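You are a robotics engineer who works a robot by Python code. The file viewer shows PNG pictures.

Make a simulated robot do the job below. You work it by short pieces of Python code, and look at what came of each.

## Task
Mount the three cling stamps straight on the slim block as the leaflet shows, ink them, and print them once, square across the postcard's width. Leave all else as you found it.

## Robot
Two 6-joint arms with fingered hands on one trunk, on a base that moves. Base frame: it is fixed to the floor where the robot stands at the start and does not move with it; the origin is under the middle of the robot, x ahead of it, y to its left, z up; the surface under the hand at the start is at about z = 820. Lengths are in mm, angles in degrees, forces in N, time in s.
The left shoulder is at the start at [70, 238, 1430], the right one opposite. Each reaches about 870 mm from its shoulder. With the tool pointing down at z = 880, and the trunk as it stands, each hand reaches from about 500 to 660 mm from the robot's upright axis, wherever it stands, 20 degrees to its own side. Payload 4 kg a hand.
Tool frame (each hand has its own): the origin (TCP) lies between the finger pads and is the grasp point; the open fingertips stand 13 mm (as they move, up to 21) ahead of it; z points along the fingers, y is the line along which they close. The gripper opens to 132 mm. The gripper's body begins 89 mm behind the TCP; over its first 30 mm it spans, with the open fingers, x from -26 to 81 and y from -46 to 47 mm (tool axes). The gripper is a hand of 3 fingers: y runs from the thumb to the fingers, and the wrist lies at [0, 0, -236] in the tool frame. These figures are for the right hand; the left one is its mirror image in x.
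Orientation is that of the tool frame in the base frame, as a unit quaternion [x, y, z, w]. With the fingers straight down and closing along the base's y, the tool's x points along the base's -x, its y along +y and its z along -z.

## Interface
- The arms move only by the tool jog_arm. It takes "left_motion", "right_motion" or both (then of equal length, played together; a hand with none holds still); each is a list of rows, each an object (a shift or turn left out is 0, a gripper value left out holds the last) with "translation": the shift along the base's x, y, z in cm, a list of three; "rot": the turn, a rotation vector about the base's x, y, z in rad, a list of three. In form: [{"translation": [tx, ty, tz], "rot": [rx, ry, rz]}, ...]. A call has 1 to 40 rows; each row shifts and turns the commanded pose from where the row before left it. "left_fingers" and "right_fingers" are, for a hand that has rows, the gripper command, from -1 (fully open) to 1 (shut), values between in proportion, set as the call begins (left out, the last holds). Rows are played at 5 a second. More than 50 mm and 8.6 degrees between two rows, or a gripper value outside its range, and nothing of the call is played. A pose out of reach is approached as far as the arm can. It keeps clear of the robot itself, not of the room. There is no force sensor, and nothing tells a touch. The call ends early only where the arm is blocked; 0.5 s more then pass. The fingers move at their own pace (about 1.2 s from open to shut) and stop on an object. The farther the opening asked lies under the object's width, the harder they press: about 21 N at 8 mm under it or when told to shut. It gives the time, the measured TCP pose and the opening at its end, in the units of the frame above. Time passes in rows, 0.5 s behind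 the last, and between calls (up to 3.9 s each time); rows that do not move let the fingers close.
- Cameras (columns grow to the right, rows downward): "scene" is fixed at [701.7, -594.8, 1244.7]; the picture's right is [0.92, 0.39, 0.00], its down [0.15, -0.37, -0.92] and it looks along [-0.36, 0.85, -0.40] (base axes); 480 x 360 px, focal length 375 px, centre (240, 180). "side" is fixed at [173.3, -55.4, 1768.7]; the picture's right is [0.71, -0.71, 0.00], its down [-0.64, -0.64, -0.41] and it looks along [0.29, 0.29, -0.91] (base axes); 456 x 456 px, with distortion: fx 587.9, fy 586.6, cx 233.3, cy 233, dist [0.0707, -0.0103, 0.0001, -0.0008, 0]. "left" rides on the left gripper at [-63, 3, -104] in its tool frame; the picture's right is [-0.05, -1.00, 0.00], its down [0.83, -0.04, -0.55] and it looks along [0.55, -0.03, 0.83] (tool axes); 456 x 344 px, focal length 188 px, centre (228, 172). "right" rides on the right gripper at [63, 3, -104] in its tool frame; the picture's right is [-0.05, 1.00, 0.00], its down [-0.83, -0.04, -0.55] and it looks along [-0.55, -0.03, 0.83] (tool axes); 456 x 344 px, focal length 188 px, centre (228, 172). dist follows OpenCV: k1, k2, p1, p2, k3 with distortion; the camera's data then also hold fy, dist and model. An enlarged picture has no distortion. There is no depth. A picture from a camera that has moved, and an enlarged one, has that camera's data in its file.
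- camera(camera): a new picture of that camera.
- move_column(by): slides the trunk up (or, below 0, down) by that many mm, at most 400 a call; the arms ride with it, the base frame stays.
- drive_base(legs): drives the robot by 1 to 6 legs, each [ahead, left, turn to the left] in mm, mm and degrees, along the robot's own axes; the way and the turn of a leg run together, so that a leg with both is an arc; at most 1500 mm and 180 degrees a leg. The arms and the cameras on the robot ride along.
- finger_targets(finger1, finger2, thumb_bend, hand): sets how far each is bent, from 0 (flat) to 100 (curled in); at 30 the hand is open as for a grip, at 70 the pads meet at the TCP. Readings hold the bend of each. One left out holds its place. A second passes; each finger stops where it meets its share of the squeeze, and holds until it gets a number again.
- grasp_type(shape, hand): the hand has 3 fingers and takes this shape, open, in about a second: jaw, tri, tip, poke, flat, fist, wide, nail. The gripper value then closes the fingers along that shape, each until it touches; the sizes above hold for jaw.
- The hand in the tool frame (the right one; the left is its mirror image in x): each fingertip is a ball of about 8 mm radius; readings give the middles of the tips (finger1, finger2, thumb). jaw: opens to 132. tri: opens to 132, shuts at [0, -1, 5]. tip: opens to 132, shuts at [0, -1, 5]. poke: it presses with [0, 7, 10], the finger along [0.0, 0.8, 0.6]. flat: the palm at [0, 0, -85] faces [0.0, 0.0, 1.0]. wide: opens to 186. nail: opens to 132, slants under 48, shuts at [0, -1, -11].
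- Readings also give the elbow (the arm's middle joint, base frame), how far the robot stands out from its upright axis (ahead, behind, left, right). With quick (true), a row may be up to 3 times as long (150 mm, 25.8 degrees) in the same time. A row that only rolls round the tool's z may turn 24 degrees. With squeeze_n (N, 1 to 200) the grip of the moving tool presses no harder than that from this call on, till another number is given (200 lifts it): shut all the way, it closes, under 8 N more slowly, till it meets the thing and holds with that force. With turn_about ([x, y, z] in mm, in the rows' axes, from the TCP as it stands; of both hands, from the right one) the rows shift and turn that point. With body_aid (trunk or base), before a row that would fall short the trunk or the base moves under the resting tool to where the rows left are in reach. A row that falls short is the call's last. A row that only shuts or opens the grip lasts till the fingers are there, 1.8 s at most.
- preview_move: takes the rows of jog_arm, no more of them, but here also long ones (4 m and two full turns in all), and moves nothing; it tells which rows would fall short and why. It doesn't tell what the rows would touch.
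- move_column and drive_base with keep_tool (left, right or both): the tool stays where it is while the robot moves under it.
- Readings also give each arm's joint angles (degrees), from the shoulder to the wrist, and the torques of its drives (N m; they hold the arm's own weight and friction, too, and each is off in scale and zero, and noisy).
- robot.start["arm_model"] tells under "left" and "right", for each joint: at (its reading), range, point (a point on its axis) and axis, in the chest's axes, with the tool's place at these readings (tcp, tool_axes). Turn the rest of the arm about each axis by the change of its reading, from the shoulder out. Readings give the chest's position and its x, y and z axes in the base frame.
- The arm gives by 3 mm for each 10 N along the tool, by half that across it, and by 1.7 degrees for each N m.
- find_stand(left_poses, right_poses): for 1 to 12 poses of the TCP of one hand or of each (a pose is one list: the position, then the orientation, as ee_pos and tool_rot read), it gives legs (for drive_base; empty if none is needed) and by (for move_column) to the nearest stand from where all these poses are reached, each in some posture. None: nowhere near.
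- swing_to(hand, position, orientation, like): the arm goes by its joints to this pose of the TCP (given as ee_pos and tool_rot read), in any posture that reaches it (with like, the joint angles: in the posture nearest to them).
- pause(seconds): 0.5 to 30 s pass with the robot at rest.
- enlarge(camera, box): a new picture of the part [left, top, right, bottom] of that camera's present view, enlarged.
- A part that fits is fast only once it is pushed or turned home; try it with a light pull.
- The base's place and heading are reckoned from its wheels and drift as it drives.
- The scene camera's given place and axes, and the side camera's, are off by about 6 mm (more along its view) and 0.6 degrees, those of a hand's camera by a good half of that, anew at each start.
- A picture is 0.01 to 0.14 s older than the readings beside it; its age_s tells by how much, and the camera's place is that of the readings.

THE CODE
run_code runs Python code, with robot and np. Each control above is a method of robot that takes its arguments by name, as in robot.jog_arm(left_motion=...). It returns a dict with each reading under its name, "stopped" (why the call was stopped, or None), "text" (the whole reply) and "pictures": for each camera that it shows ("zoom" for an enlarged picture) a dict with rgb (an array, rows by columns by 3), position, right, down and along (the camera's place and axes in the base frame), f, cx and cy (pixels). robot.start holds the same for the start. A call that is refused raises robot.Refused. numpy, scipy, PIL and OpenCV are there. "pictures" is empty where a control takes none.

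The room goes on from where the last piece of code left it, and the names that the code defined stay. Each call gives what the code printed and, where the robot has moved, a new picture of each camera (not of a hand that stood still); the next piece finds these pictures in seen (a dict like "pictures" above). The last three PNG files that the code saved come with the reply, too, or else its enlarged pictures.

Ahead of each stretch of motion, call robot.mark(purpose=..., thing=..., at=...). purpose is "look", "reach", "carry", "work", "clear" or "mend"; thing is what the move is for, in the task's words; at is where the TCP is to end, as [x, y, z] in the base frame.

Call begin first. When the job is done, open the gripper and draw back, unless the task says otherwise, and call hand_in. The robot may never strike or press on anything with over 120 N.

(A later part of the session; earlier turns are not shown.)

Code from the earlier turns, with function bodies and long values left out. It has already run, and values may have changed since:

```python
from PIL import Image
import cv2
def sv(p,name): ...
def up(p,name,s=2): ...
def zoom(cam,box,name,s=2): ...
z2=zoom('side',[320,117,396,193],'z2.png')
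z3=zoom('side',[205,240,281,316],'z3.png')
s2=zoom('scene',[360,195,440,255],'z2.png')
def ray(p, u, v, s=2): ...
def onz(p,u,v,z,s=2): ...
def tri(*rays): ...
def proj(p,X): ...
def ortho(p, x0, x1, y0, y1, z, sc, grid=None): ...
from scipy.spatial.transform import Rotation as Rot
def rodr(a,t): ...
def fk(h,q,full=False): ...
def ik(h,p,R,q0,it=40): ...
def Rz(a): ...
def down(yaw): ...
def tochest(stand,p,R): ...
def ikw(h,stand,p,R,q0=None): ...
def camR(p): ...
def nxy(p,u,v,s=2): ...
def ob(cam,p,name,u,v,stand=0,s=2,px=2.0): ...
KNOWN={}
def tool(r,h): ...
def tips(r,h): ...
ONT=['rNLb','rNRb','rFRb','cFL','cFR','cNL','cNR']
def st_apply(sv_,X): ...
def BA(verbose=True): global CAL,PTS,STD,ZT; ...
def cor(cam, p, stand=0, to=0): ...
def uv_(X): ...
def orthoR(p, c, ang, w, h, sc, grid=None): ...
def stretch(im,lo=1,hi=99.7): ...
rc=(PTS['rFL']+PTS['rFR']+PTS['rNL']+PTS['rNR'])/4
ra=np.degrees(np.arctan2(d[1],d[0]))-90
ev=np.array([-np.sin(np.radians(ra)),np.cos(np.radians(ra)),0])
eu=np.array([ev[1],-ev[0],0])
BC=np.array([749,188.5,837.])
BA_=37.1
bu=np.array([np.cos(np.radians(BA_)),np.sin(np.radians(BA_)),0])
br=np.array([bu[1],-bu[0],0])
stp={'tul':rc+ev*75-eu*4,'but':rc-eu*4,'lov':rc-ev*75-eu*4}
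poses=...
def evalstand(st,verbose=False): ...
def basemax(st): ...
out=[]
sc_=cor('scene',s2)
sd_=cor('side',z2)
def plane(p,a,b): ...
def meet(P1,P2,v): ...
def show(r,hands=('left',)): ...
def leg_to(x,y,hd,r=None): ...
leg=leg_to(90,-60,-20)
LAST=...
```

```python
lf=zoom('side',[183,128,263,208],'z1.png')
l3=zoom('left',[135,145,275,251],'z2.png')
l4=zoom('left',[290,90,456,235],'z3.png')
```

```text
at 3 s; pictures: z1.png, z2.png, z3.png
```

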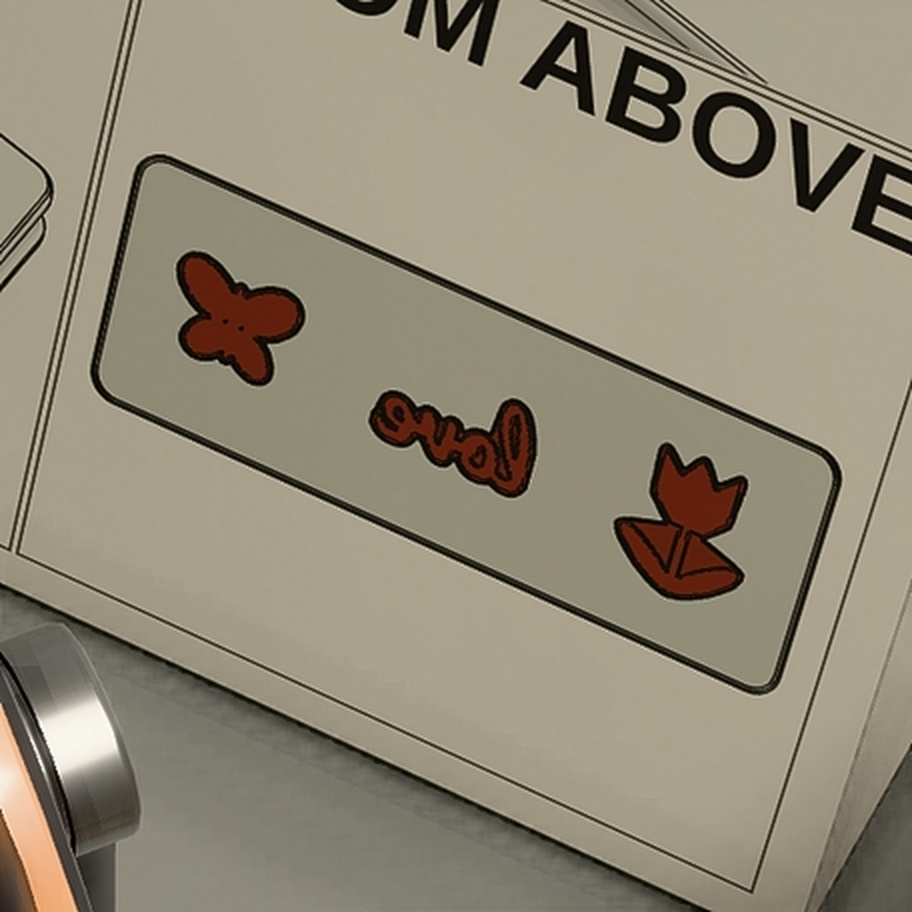

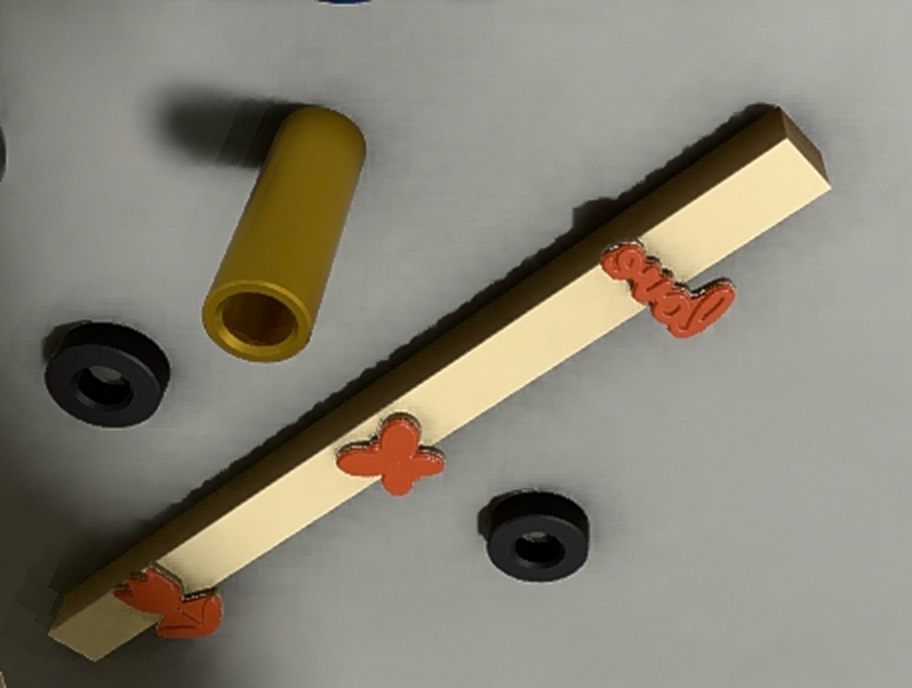

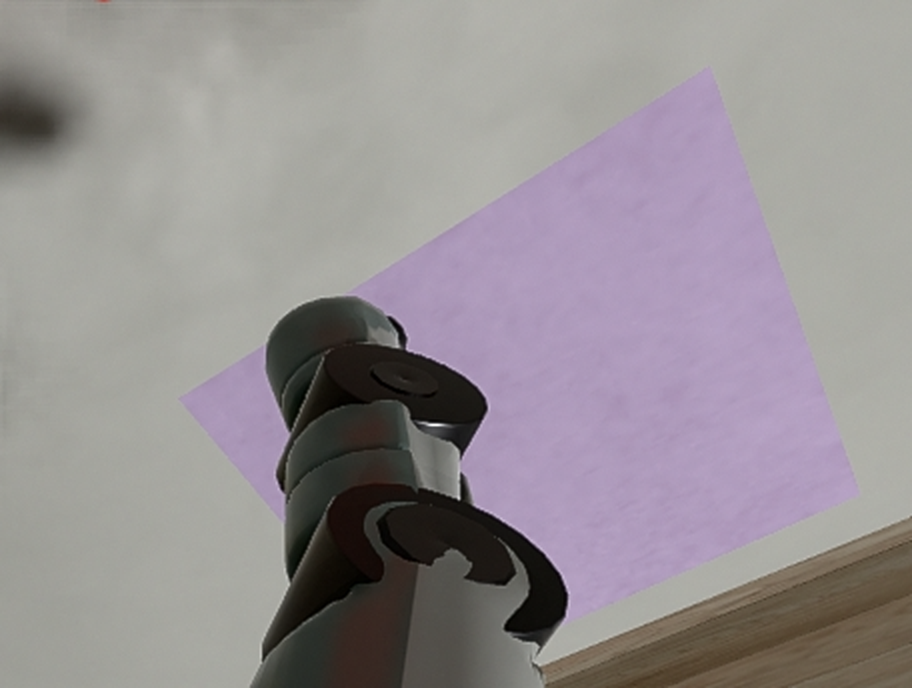

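```python
for nm,(u,v) in dict(rNR=(787,138),rNL=(831,187),rNRb=(780,107),rFR=(49,634),rFL=(95,661),w1=(104,387),w2=(538,548)).items(): ob('left',l3,nm,u,v,1)
for nm,(u,v) in dict(cFL=(178,399),cFR=(710,67),cNR=(859,493)).items(): ob('left',l4,nm,u,v,1)
BA()
for n in PTS: print(n,PTS[n])
# rectify the leaflet's plan view by its outline
def inter(a,b,c,d):
    l1_=np.cross([*a,1],[*b,1]); l2_=np.cross([*c,1],[*d,1]); x=np.cross(l1_,l2_); return x[:2]/x[2]
top=((175,157),(820,446)); bot=((110,403),(748,690)); le=((136,175),(92,368)); ri=((841,480),(777,675))
Q=np.float32([inter(*top,*le),inter(*top,*ri),inter(*bot,*ri),inter(*bot,*le)])
big=np.array(Image.fromarray(lf['rgb']).resize((912,912),Image.LANCZOS))
H=cv2.getPerspectiveTransform(Q,np.float32([[50,50],[1010,50],[1010,410],[50,410]]))
im=cv2.warpPerspective(big,H,(1060,460))
for g in range(-60,61,10): cv2.line(im,(530+8*g,0),(530+8*g,460),(0,200,200),1)
for g in range(-20,21,10): cv2.line(im,(0,230+8*g),(1060,230+8*g),(0,200,200),1)
Image.fromarray(im).save('z1.png')
```

```text
cost 13.636262042507662 zt 821.6372533901051 stands {0: array([0., 0., 0.]), 1: array([-0.55, -0.36,  0.19])}
scene [ 4.14 -7.07  0.93 -0.41  0.18  0.02]
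side [-0.12 -1.26 -7.61 -0.19  0.16  0.11]
left [ 1.01  1.12 -6.46 -0.15 -0.2   0.06]
right [ 0.8  -3.14 -4.61  0.18  0.13  0.01]
cFL [464.57 -17.45 821.57]
cFR [ 518.23 -131.89  821.6 ]
cNL [320.42 -84.7  821.64]
cNR [ 374.33 -199.09  821.65]
leaf [534.5  251.56 821.38]
lf1 [410.05 339.62 951.27]
lth [398.08 190.93 952.84]
pFL [315.7  289.02 838.11]
pFR [291.48 202.08 838.09]
pNL [256.79 305.79 838.12]
pNR [232.26 218.09 838.13]
rFL [401.7  231.02 832.73]
rFR [414.47 236.5  832.71]
rFRb [414.43 236.34 821.64]
rNL [487.6   29.03 832.72]
rNLb [487.8   28.96 821.71]
rNR [500.31  34.49 832.72]
rNRb [500.21  34.52 821.66]
rf1 [ 474.08 -107.22  948.96]
rf2 [ 497.2  -107.25  948.71]
rth [ 485.82 -255.61  950.06]
w1 [479.55 184.94 828.17]
w2 [403.79 114.53 828.16]
at 3 s; pictures: z1.png
```

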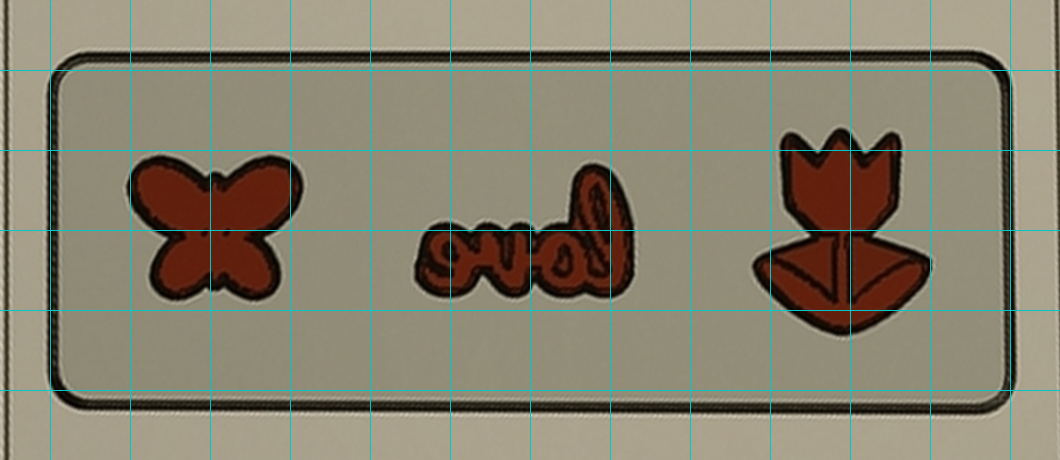

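```python
CMD={}
def sync(h,r=None):
    CMD[h]=tool(r or LAST,h)
def gv(w): return float(np.clip(1-2*w/132,-1,1))
def path_rows(h,wps,vmax=40,rmax=7.5,nmin=1,n=None,ease=True):
    # wps: list of (pos,R); corners are rounded by a spline through them
    from scipy.interpolate import PchipInterpolator
    p0,R0=CMD[h]; P=[p0]+[np.array(w[0],float) for w in wps]; Rs=[R0]+[w[1] for w in wps]
    rv=[Rot.from_matrix(Rs[i+1]@Rs[i].T).as_rotvec() for i in range(len(wps))]
    L=np.array([max(np.linalg.norm(P[i+1]-P[i])/vmax,np.degrees(np.linalg.norm(rv[i]))/rmax,1e-3) for i in range(len(wps))])
    S=np.r_[0,np.cumsum(L)]; sp=PchipInterpolator(S,np.array(P)) if len(wps)>1 else None
    N=n or max(nmin,int(np.ceil(S[-1]))+(2 if ease and S[-1]>2 else 0))
    while True:
        v=np.ones(N)
        if ease and N>=4: v[0]=v[-1]=0.35; v[1]=v[-2]=0.75
        s=np.r_[0,np.cumsum(v)]/v.sum()*S[-1]; out=[]
        for t in s:
            i=min(np.searchsorted(S,t,'right')-1,len(wps)-1); f=(t-S[i])/L[i]
            out.append((sp(min(t,S[-1])) if sp is not None else P[0]+f*(P[1]-P[0]),Rot.from_rotvec(rv[i]*f).as_matrix()@Rs[i]))
        rows=[{'translation':((b[0]-a[0])/10).tolist(),'rot':Rot.from_matrix(b[1]@a[1].T).as_rotvec().tolist()} for a,b in zip(out,out[1:])]
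        if max(np.linalg.norm(r['translation']) for r in rows)<4.9 and max(np.linalg.norm(r['rot']) for r in rows)<np.radians(8.5): return rows,out
        if n: raise ValueError('too few rows')
        N+=1
def move(h,wps,w=None,sq=None,hold=0,prev=True,quiet=False,**k):
    global LAST
    rows,out=path_rows(h,wps,**k); rows+=[{'translation':[0,0,0]}]*hold
    if prev:
        pv=robot.preview_move(**{h+'_motion':rows})
        if 'short' in pv['text'] and 'no row' not in pv['text'].lower(): print(pv['text'])
    a={h+'_motion':rows}
    if w is not None: a[h+'_fingers']=gv(w)
    if sq is not None: a['squeeze_n']=sq
    LAST=robot.jog_arm(**a); CMD[h]=out[-1]
    if not quiet: show(LAST,(h,)); print('   meas-cmd',tool(LAST,h)[0]-CMD[h][0],np.degrees(Rot.from_matrix(tool(LAST,h)[1]@CMD[h][1].T).as_rotvec()),'rows',len(rows))
    return LAST
def torep(X,st):
    s=STD[st]; return Rz(-s[2])@(np.array(X,float)-np.array([s[0],s[1],0]))
rc=(PTS['rFL']+PTS['rFR']+PTS['rNL']+PTS['rNR'])/4
sync('left'); sync('right')
tgt=torep(rc-eu*2,1); tgt[2]=862; print(tgt)
wps=[([490,100,902],down(-115)),(tgt,down(-157.15))]
rows,out=path_rows('left',wps); print(len(rows)); pv=robot.preview_move(left_motion=rows); print(pv['text'])
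```

```text
[450.16 130.88 862.  ]
21
every row is in reach
left fingertips at the last pose, as now bent (base frame): [[467.0, 59.0, 858.0], [489.0, 68.0, 857.0], [419.0, 201.0, 858.0]]
at 3 s; pictures: scene, side
```

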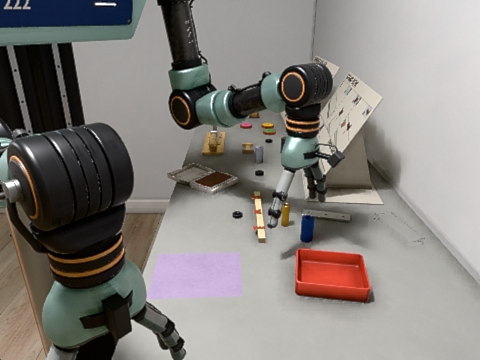

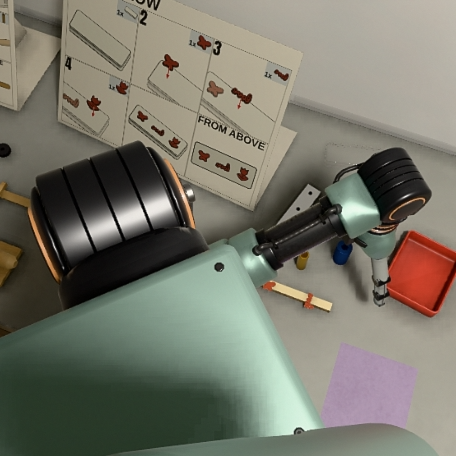

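```python
robot.mark(purpose='reach',thing='butterfly stamp',at=[450,131,858])
LAST=robot.grasp_type(shape='nail',hand='left'); show(LAST)
tgt[2]=858
move('left',[([490,100,902],down(-115)),(tgt,down(-157.15))],w=32)
h1=zoom('left',[150,100,310,221],'z1.png')
h2=zoom('scene',[220,170,300,230],'z2.png')
```

```text
t 4.2 stopped None base [90.0, -58.8, -20.5] chest [94.7, -61.9, 1378.1]
left [558.1  48.3 907.1] z-axis [-0.0039, 0.0007, -1.0] yaw -20.39 w 131.9 nail [30.0, 30.0, 30.0] tips [[-12.0, 73.7, 5.2], [12.0, 74.0, 5.0], [0.0, -74.8, 3.8]]
   q [-1.6, 6.8, 0.0, 112.5, 7.3, -110.8, 92.8] tq [8.88, 1.16, -0.29, 7.97, 0.0, 0.04, -0.04]
t 9.5 stopped None base [90.0, -58.8, -20.5] chest [94.0, -59.1, 1379.6]
left [449.2 132.9 857.7] z-axis [-0.0039, -0.0008, -1.0] yaw -156.82 w 33.1 nail [65.0, 65.0, 50.0] tips [[-12.3, 24.6, -10.9], [11.8, 24.8, -11.2], [0.0, -24.6, -10.6]]
   q [-28.6, 23.3, 0.0, 123.9, 20.5, -93.2, -33.8] tq [1.59, 3.21, -0.35, 8.02, -0.08, -0.15, -0.12]
   meas-cmd [-0.96  2.02 -0.3 ] [-0.05  0.22  0.33] rows 21
at 9 s; pictures: scene, left, side, z1.png, z2.png
```

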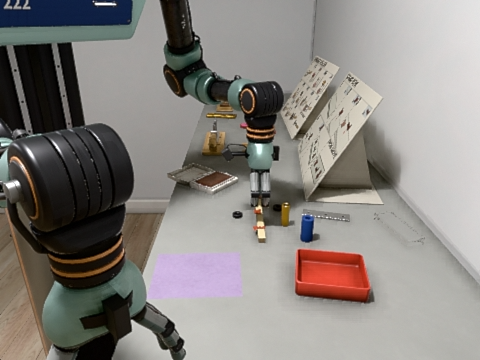

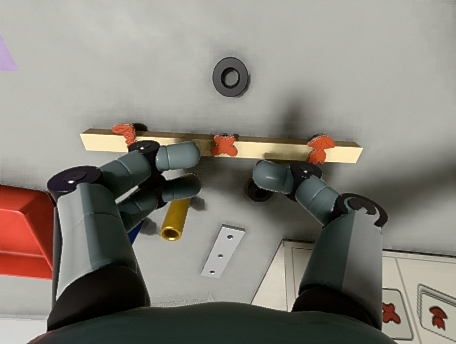

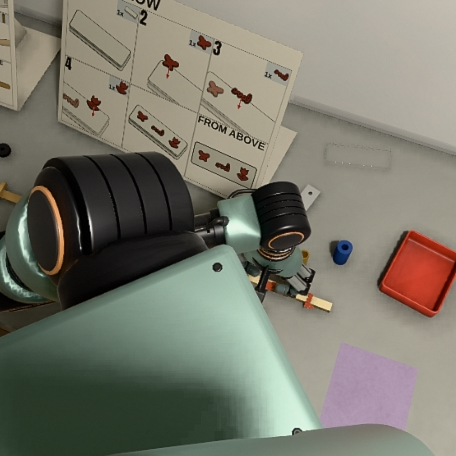

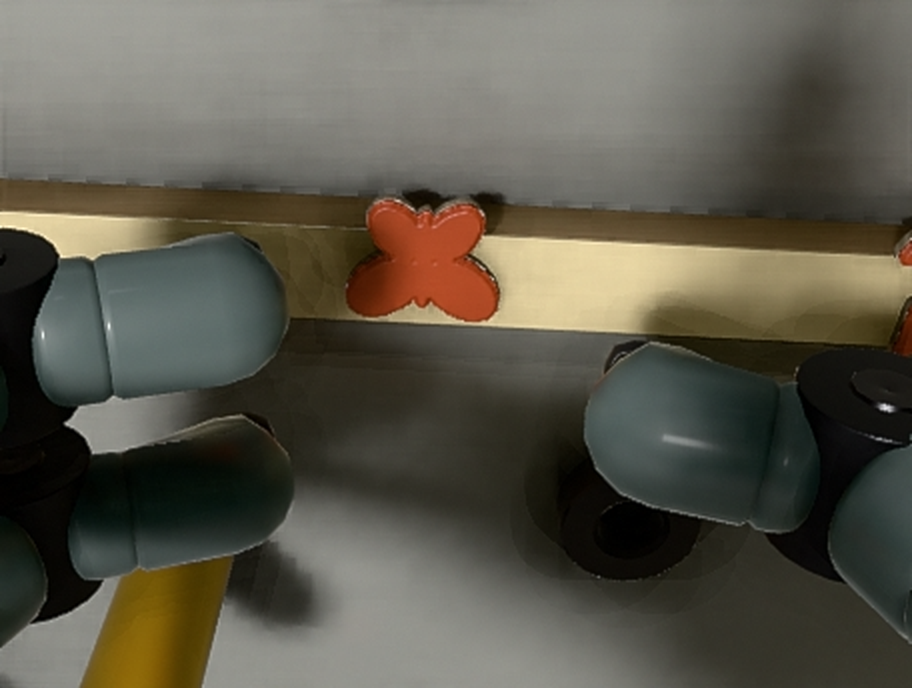

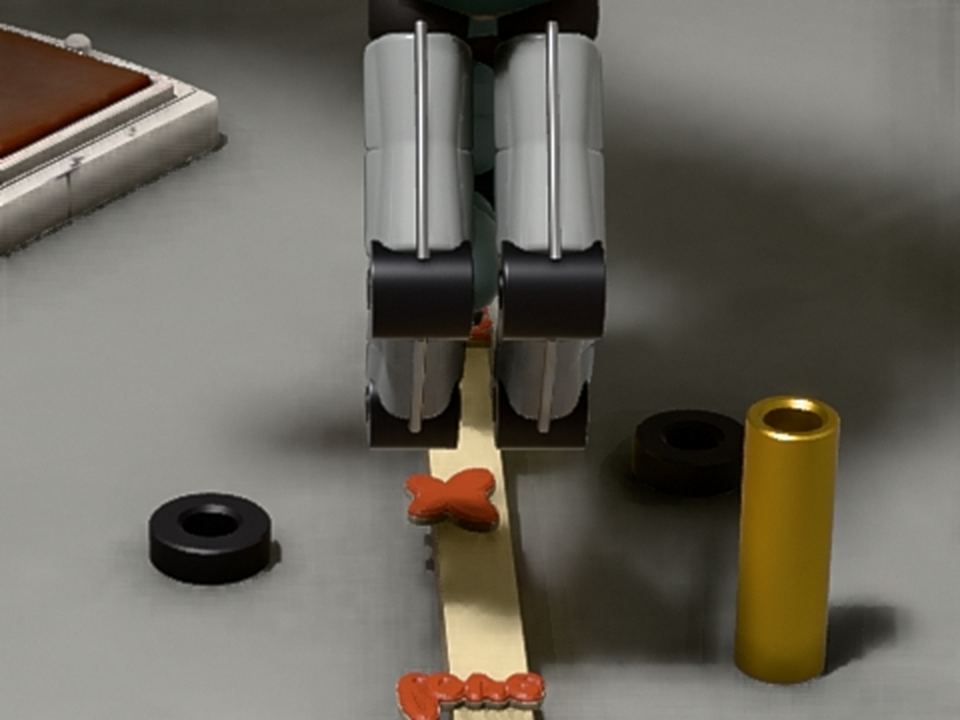

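```python
h3=zoom('left',[72,100,172,175],'z1.png')
h4=zoom('left',[290,110,390,185],'z2.png')
h5=zoom('left',[185,215,345,335],'z3.png')
R_h=LAST
```

```text
at 9 s; pictures: z1.png, z2.png, z3.png
```

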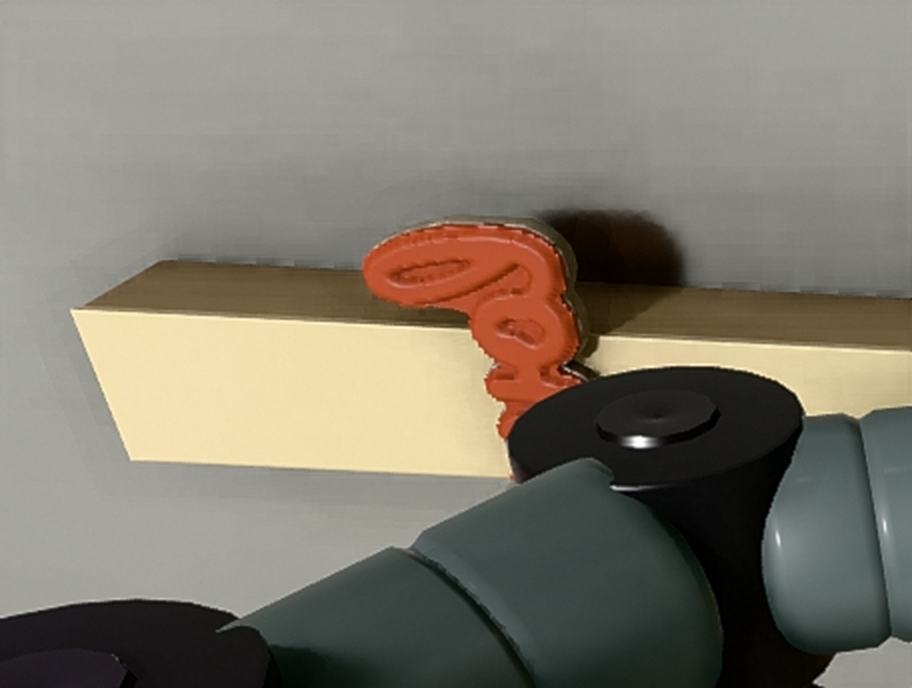

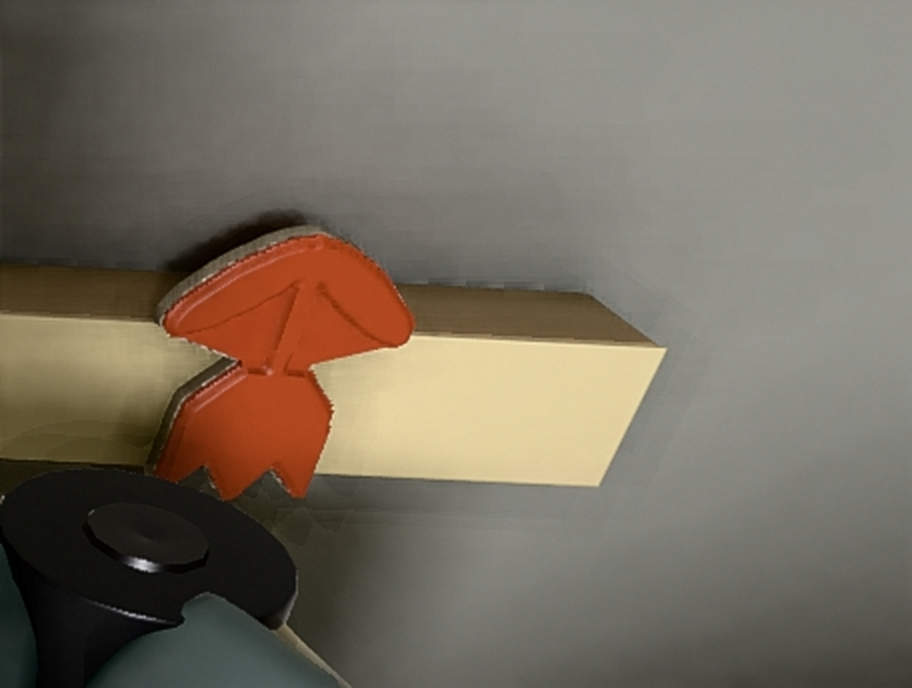

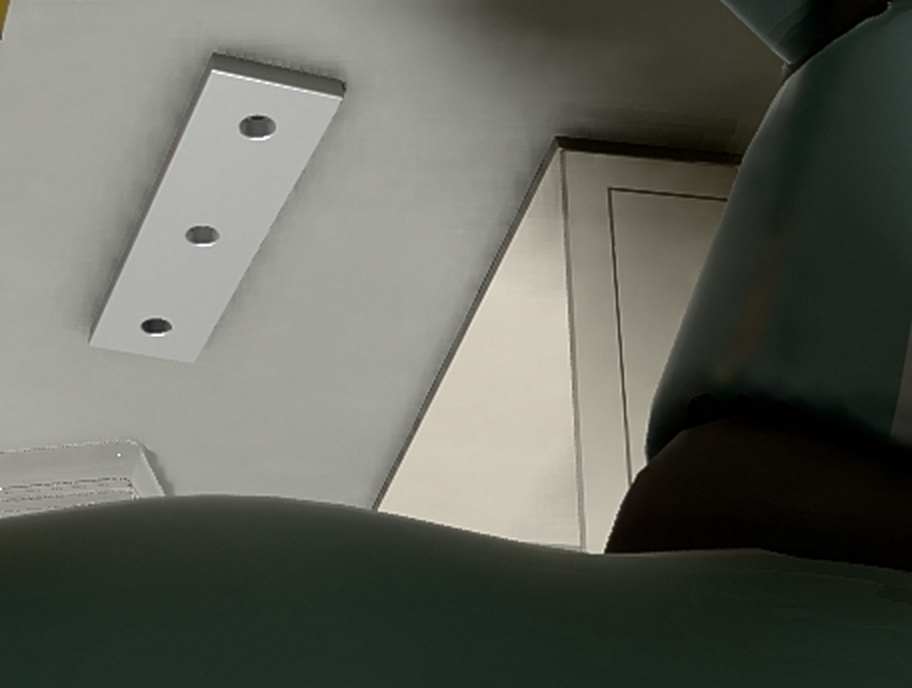

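```python
h6=zoom('left',[235,140,311,197],'z1.png')
h7=zoom('side',[245,245,321,321],'z2.png')
h8=zoom('scene',[360,195,440,255],'z3.png')
```

```text
at 9 s; pictures: z1.png, z2.png, z3.png
```

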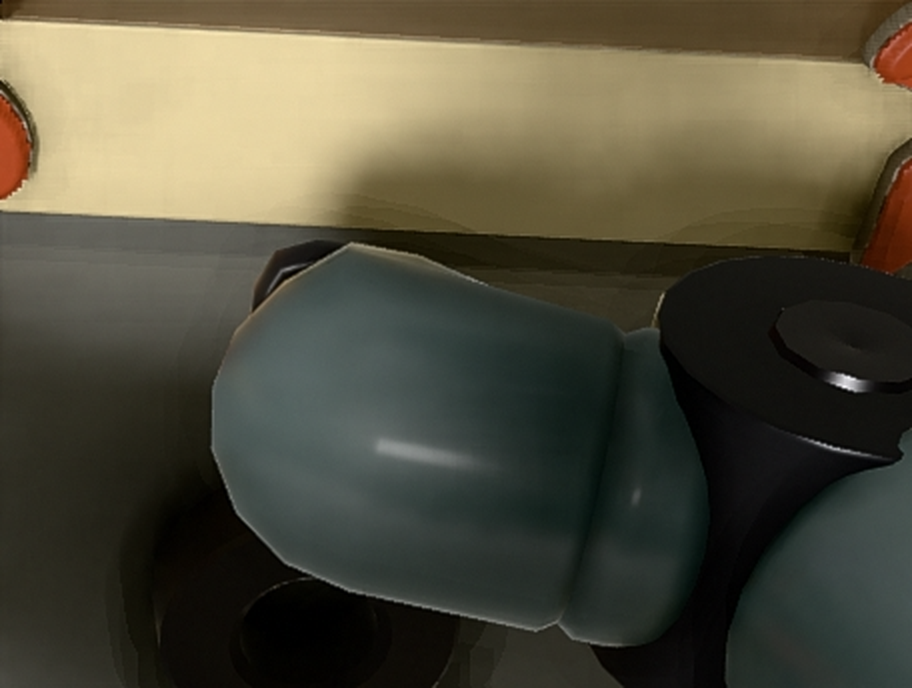

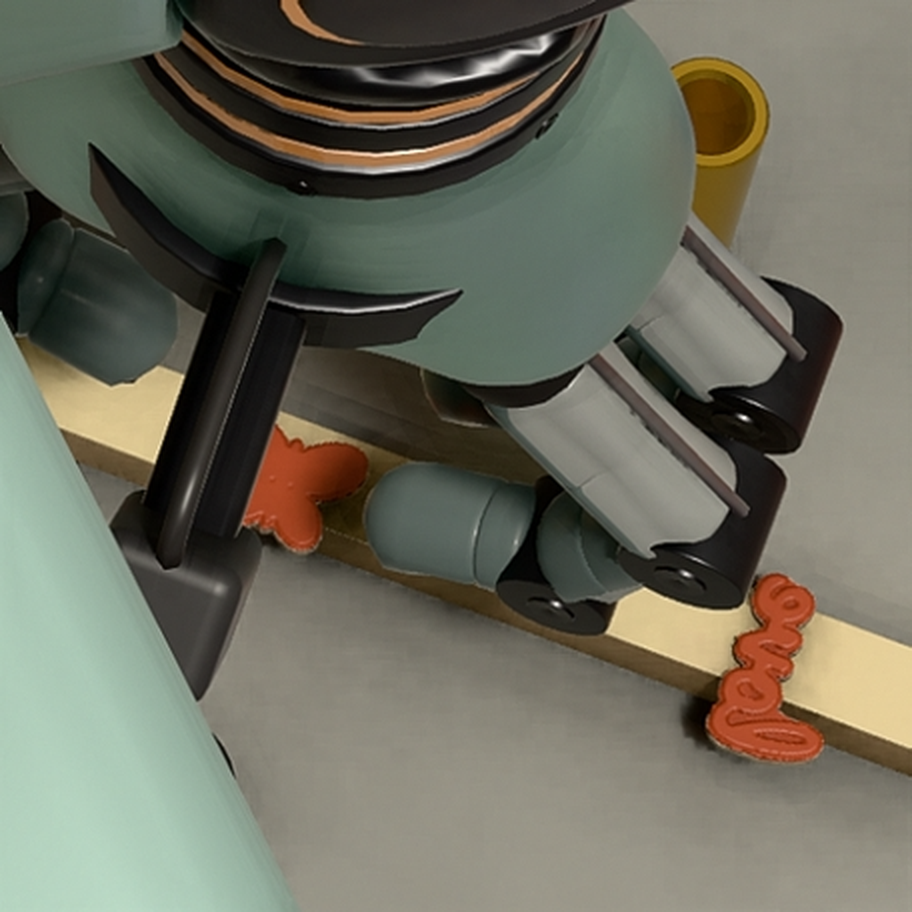

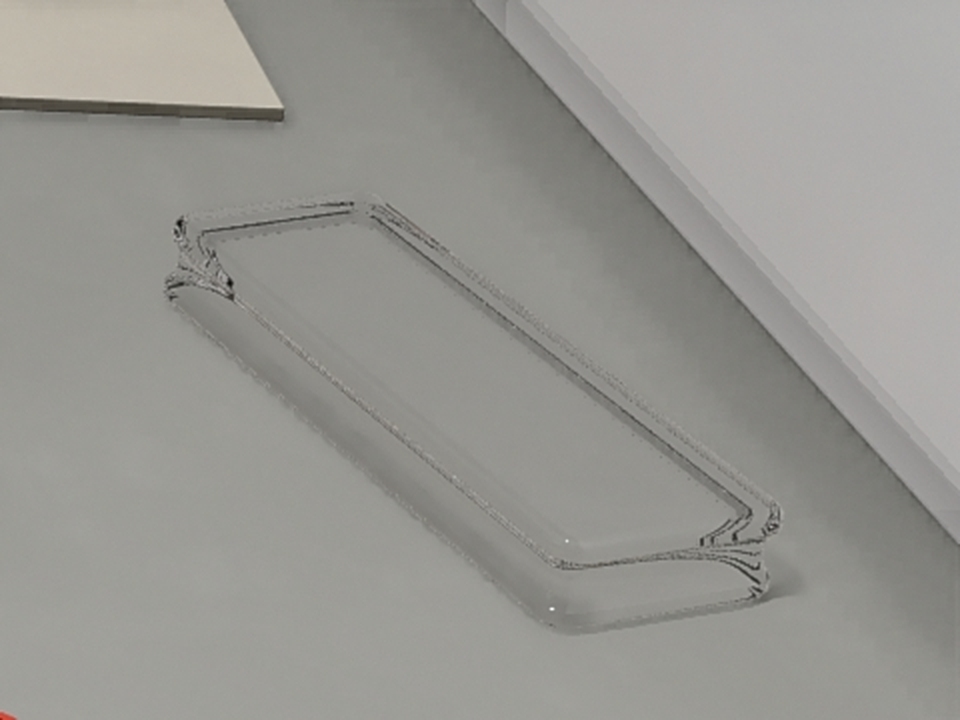

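```python
for nm,(u,v) in dict(rNL=(71,309),rNR=(132,460),rNLb=(163,260)).items(): ob('left',h3,nm,u,v,1)
for nm,(u,v) in dict(rFL=(667,349),rFR=(599,486),rFLb=(590,294)).items(): ob('left',h4,nm,u,v,1)
ob('left',h5,'leaf',556,138,1,px=4); ob('left',h1,'w1',630,522,1,px=5)
ONT.append('rFLb')
T=tips(R_h,'left'); KNOWN['lf1b']=(1,T[0],0.7); KNOWN['lthb']=(1,T[2],0.7); KNOWN['lf2b']=(1,T[1],0.7)
ob('left',h1,'lf1b',212,310,1,px=6); ob('left',h1,'lthb',661,424,1,px=6); ob('left',h1,'lf2b',226,489,1,px=6); ob('side',h7,'lf1b',421,517,px=5)
BA()
for n in PTS:
    if n[0]=='r': print(n,PTS[n],torep(PTS[n],1))
rc=(PTS['rFL']+PTS['rFR']+PTS['rNL']+PTS['rNR'])/4
rcr=torep(rc,1); rar=ra-STD[1][2]
ims=[orthoR(cor(c,p,s,1),rcr+np.array([0,0,2.6]),rar,40,40,10,5) for c,p,s in (('left',h1,1),('left',l3,1),('side',z3,0))]
Image.fromarray(np.hstack(ims)).save('z1.png')
```

```text
cost 19.571322996618655 zt 821.9346235847074 stands {0: array([0., 0., 0.]), 1: array([-0.18,  0.39,  0.14])}
scene [ 5.15 -6.5   1.82 -0.35  0.05 -0.04]
side [ 1.05 -0.67 -7.18 -0.2   0.07  0.  ]
left [ 1.57  1.41 -5.55 -0.32 -0.12 -0.07]
right [ 0.84 -3.25 -4.76  0.21  0.18 -0.03]
rFL [400.66 230.41 833.43] [401.39 229.06 833.43]
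rFLb [400.79 230.4  821.93] [401.52 229.05 821.93]
rFR [413.39 235.93 833.41] [414.13 234.55 833.41]
rFRb [413.2  235.68 821.93] [413.94 234.3  821.93]
rNL [487.    28.74 833.4 ] [487.24  27.18 833.4 ]
rNLb [487.14  28.98 821.98] [487.39  27.42 821.98]
rNR [499.7   34.23 833.42] [499.96  32.64 833.42]
rNRb [499.53  34.48 821.99] [499.79  32.9  821.99]
rf1 [ 473.91 -107.18  949.02] [ 473.83 -108.71  949.02]
rf2 [ 497.06 -107.26  948.79] [ 496.98 -108.85  948.79]
rth [ 485.86 -255.57  950.08] [ 485.43 -257.12  950.08]
at 9 s; pictures: z1.png
```

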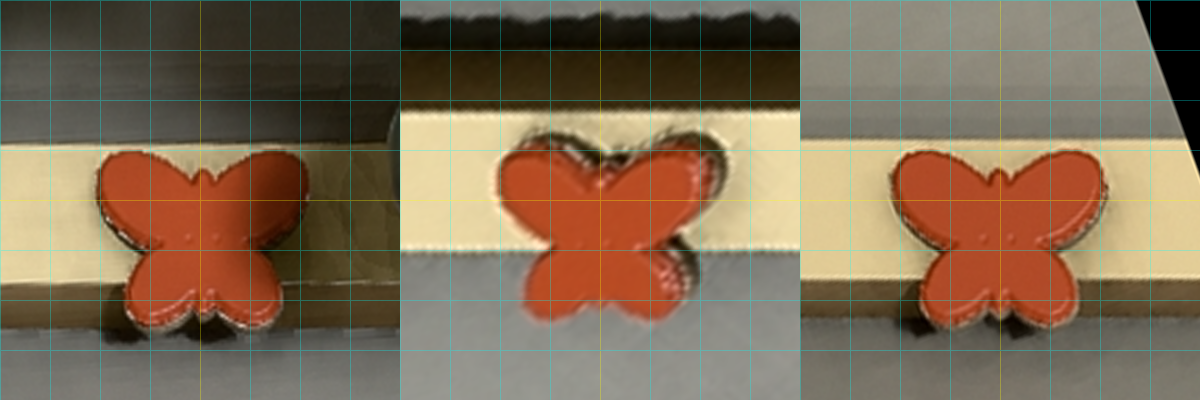

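```python
eur=Rz(-STD[1][2])@eu; evr=Rz(-STD[1][2])@ev
def railc(X): d=np.array(X)-rcr; return np.array([d@eur,d@evr,X[2]])
g=tri(ray(cor('scene',h2,0,1),793,418),ray(cor('left',l3,1,1),258,321)); print('gold top',g,railc(g[0]))
GOLD=g[0]
pT,RT=tool(R_h,'left')
def totool(X,r=None,h='left'):
    p,R=tool(r or LAST,h); return R.T@(np.array(X)-p)
print('DIP',totool(tri(ray(cor('side',h7,0,1),553,606),ray(cor('left',h3,1,1),658,416))[0]))
print('PIP',totool(tri(ray(cor('side',h7,0,1),680,578),ray(cor('left',seen['left'],1,1),73,181,1))[0]))
b=zoom('scene',[280,200,340,245],'z1.png')
```

```text
gold top (array([517.18, 116.86, 872.58]), [0.2753006029747248, 0.2753006029747771]) [ 55.82 -38.76 872.58]
DIP [-21.4   44.95 -20.06]
PIP [-22.54  59.47 -52.87]
at 9 s; pictures: z1.png
```

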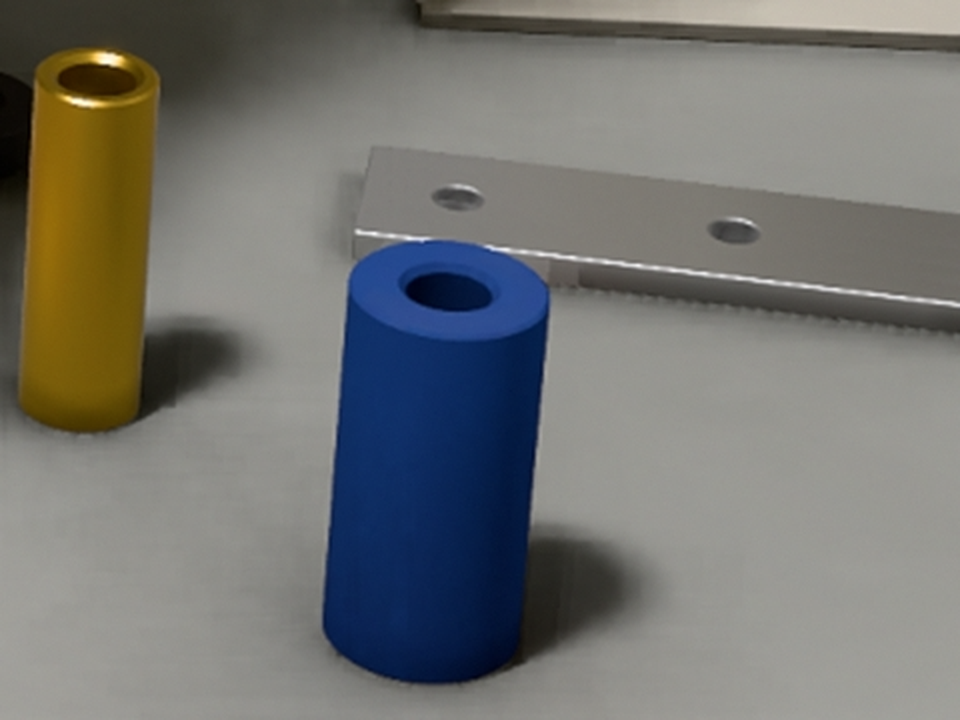

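```python
sync('left')
Pb=rcr-3.9*eur; YB=rar-90
robot.mark(purpose='reach',thing='butterfly stamp',at=[float(Pb[0]),float(Pb[1]),840])
move('left',[([Pb[0],Pb[1],860],down(YB-15)),([Pb[0],Pb[1],840],down(YB))],w=24,vmax=10)
k1=zoom('left',[170,100,290,191],'z1.png')
k2=zoom('scene',[220,175,300,235],'z2.png')
```

```text
t 12.7 stopped None base [90.0, -58.8, -20.5] chest [94.0, -59.2, 1379.6]
left [447.4 127.6 839.4] z-axis [-0.0039, 0.005, -1.0] yaw -67.32 w 23.7 nail [68.0, 68.0, 52.0] tips [[-12.3, 20.5, -11.1], [12.5, 20.2, -10.8], [0.1, -21.2, -12.2]]
   q [-28.2, 19.5, 0.0, 121.1, 17.0, -91.6, 52.9] tq [0.58, 2.77, -0.15, 8.32, -0.04, 0.08, -0.08]
   meas-cmd [ 0.31 -1.74 -0.6 ] [ 0.29  0.22 -0.2 ] rows 14
at 13 s; pictures: scene, left, side, z1.png, z2.png
```

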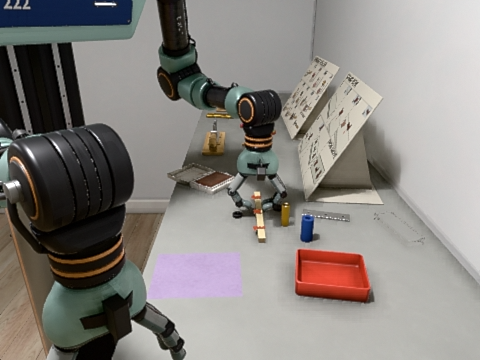

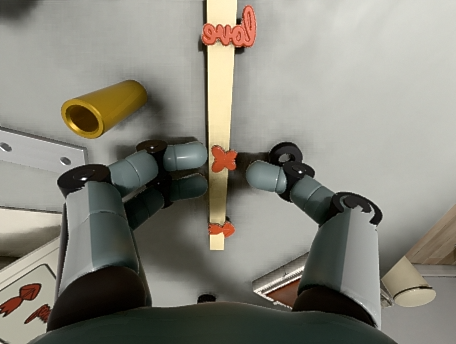

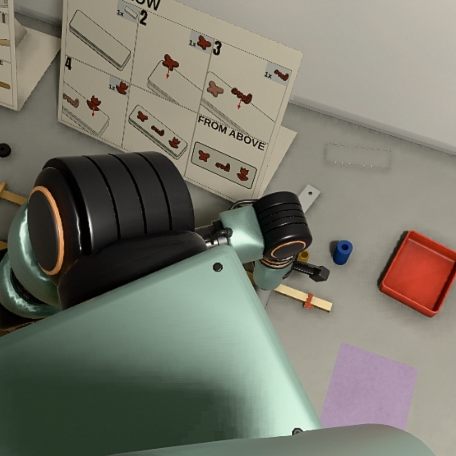

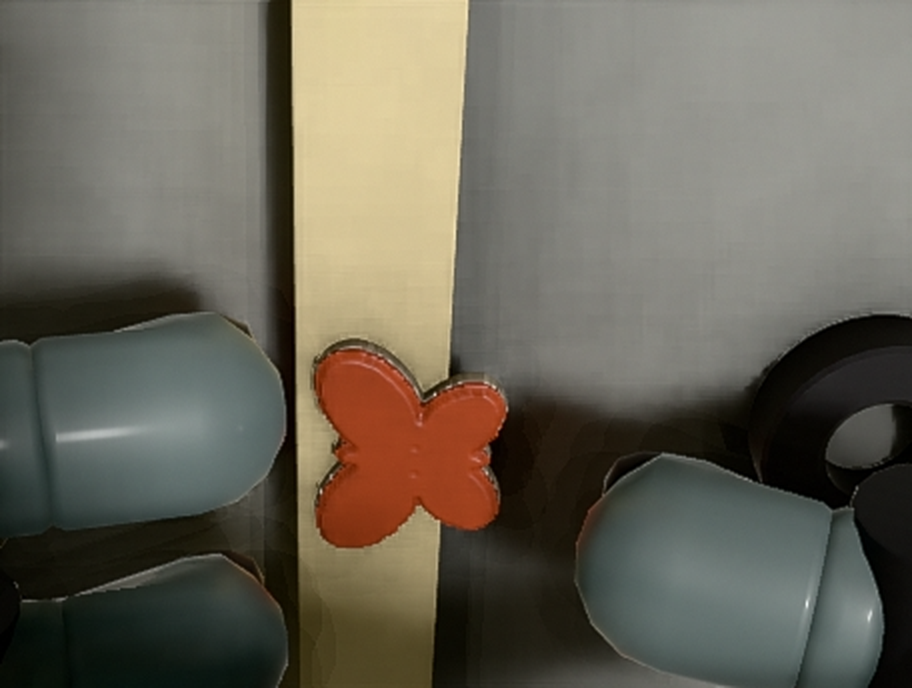

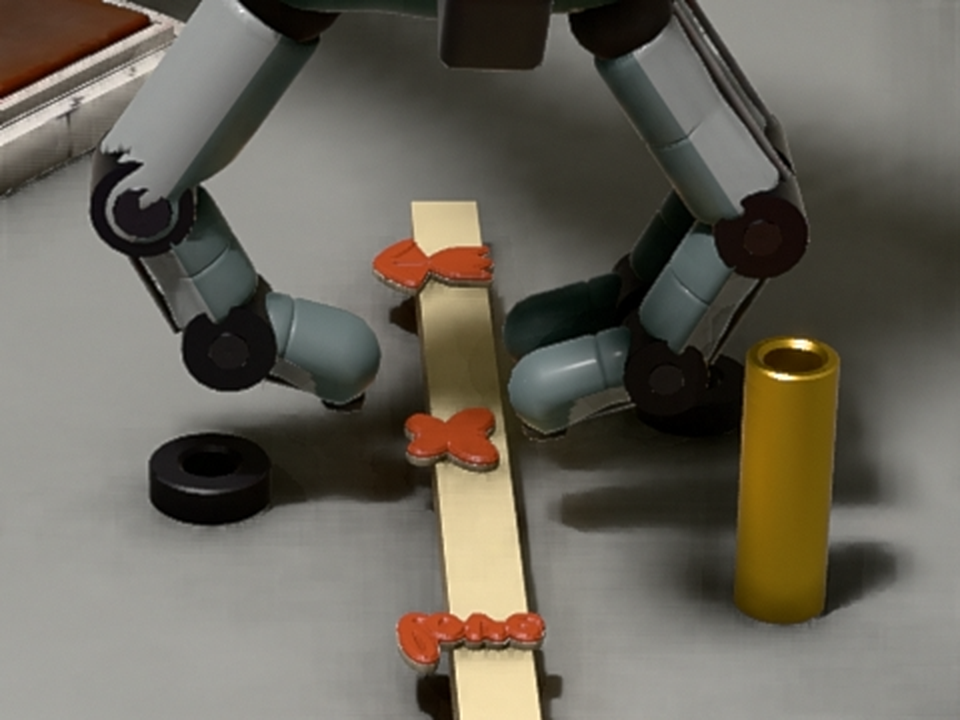

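```python
def crop(p,u0,v0,u1,v1,name,s=5):
    im=Image.fromarray(p['rgb']).crop((u0//2,v0//2,u1//2,v1//2)); im.resize((im.width*s*2,im.height*s*2),Image.BICUBIC).save(name)
crop(k2,290,320,610,490,'z1.png',4)
R_k=LAST
sc_=cor('scene',k2,0,1); lc_=cor('left',k1,1,1)
print('thumb ball',totool(tri(ray(sc_,338,358),ray(lc_,678,560))[0]),'f1 ball',totool(tri(ray(sc_,552,387),ray(lc_,183,412))[0]))
print('thumb nail corner',tri(ray(sc_,362,404),ray(lc_,615,464)),totool(tri(ray(sc_,362,404),ray(lc_,615,464))[0]))
print('f1 nail corner',tri(ray(sc_,524,433),ray(lc_,243,322)),totool(tri(ray(sc_,524,433),ray(lc_,243,322))[0]))
pT,RT=tool(LAST,'left')
def planeview(p,o,ex,ey,w,h,sc,grid):
    a=(np.arange(int(w*sc))+0.5)/sc-w/2; b=h/2-(np.arange(int(h*sc))+0.5)/sc
    B,A=np.meshgrid(b,a,indexing='ij'); P=np.array(o)+A[...,None]*ex+B[...,None]*ey
    uv=proj(p,P).astype(np.float32); im=cv2.remap(p['rgb'],uv[...,0],uv[...,1],cv2.INTER_CUBIC); ov=im.copy()
    for g in np.arange(-np.floor(w/2/grid),np.floor(w/2/grid)+1)*grid:
        x=int(round((g+w/2)*sc-0.5)); cv2.line(ov,(x,0),(x,im.shape[0]),(0,255,255) if g else (255,255,0),1)
    for g in np.arange(-np.floor(h/2/grid),np.floor(h/2/grid)+1)*grid:
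        y=int(round((h/2-g)*sc-0.5)); cv2.line(ov,(0,y),(im.shape[1],y),(0,255,255) if g else (255,255,0),1)
    return cv2.addWeighted(im,0.7,ov,0.3,0)
Image.fromarray(np.vstack([planeview(sc_,pT+RT[:,0]*x,RT[:,1],-RT[:,2],70,24,15,2) for x in (-5,-17)])).save('z2.png')
Image.fromarray(np.hstack([orthoR(lc_,rcr+np.array([0,0,2.6]),rar,40,40,10,5),orthoR(sc_,rcr+np.array([0,0,2.6]),rar,40,40,10,5)])).save('z3.png')
```

```text
thumb ball [  0.84 -21.81 -13.94] f1 ball [-10.62  18.42 -13.72]
thumb nail corner (array([433.04, 117.84, 845.6 ]), [0.137523251733465, 0.1375232517335044]) [ -3.43 -17.02  -6.19]
f1 nail corner (array([465.99, 118.94, 845.72]), [0.5354333300858838, 0.5354333300858506]) [-15.12  13.8   -6.43]
at 13 s; pictures: z1.png, z2.png, z3.png
```

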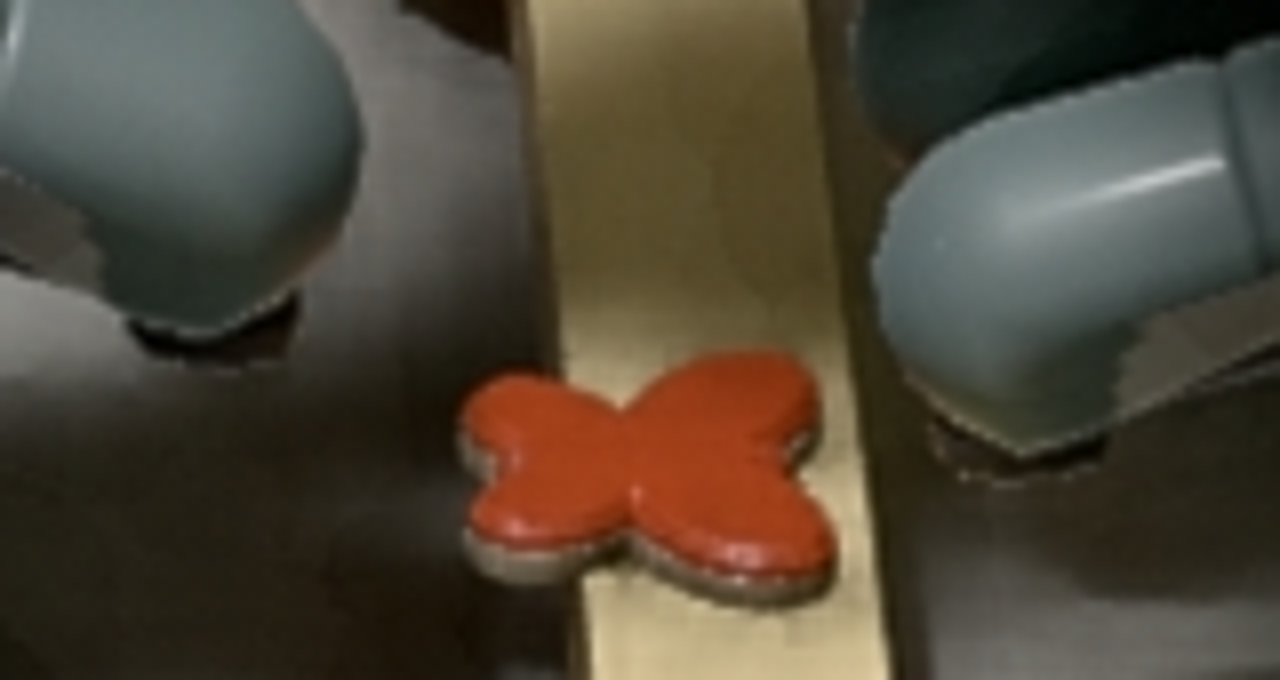

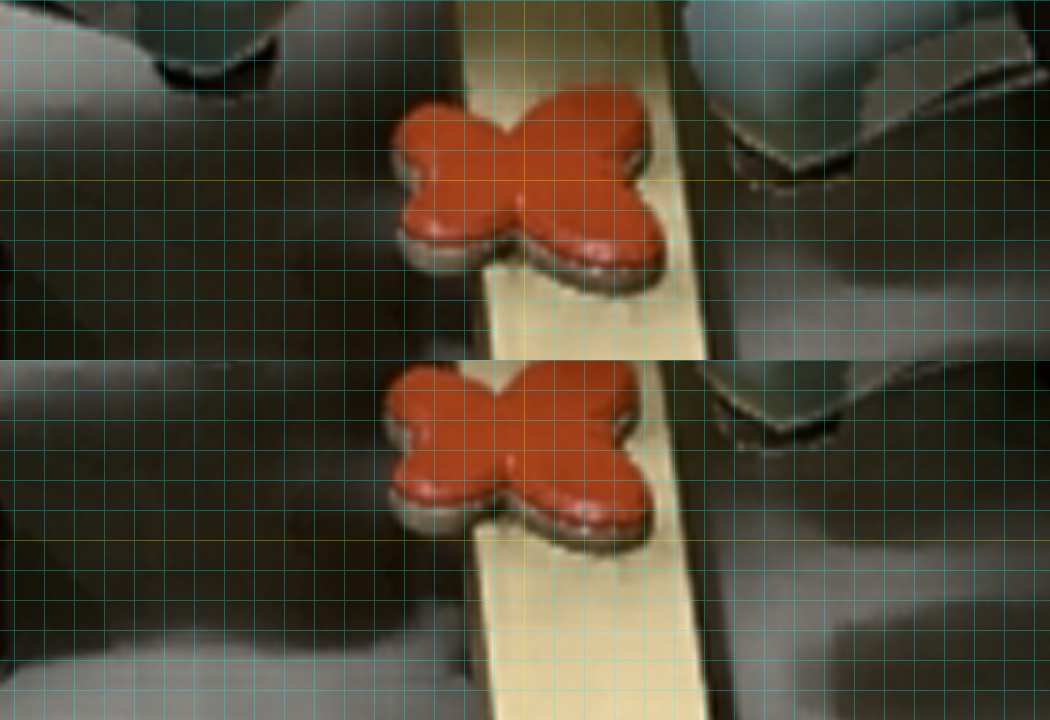

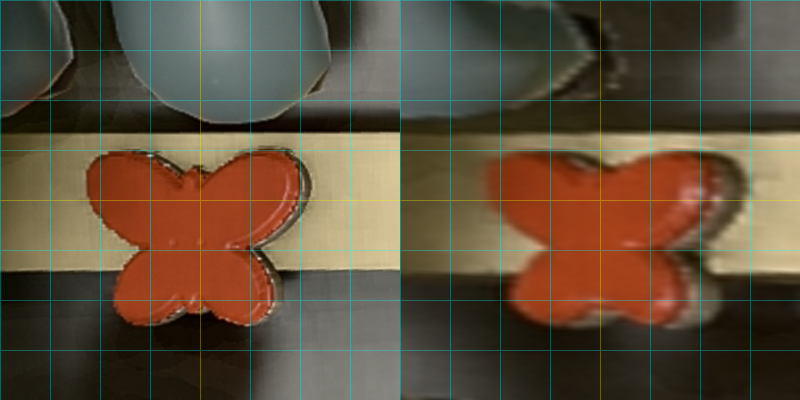

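```python
def nudge(h,d,rot=None,**k):
    p,R=CMD[h]; R2=R if rot is None else Rot.from_rotvec(np.radians(rot)).as_matrix()@R
    return move(h,[(p+np.array(d,float),R2)],**k)
Z=np.array([0,0,1.])
robot.mark(purpose='reach',thing='butterfly stamp',at=[449,130,828])
nudge('left',2.5*eur+1.8*evr-11.0*Z,vmax=4)
k1=zoom('left',[170,110,290,201],'z1.png')
k2=zoom('scene',[220,175,300,235],'z2.png')
crop(k2,290,350,610,520,'z2.png',4)
```

```text
t 14.0 stopped None base [90.0, -58.8, -20.5] chest [94.1, -59.2, 1379.6]
left [448.8 130.6 829. ] z-axis [-0.0022, 0.0039, -1.0] yaw -67.41 w 23.7 nail [68.0, 68.0, 52.0] tips [[-12.3, 20.5, -11.1], [12.5, 20.2, -10.8], [0.1, -21.2, -12.2]]
   q [-27.9, 19.3, 0.0, 118.9, 16.8, -89.8, 52.0] tq [0.54, 2.83, -0.19, 8.09, -0.07, 0.17, -0.08]
   meas-cmd [ 0.11 -1.37  0.  ] [ 0.22  0.13 -0.3 ] rows 5
at 14 s; pictures: scene, left, side, z1.png, z2.png
```

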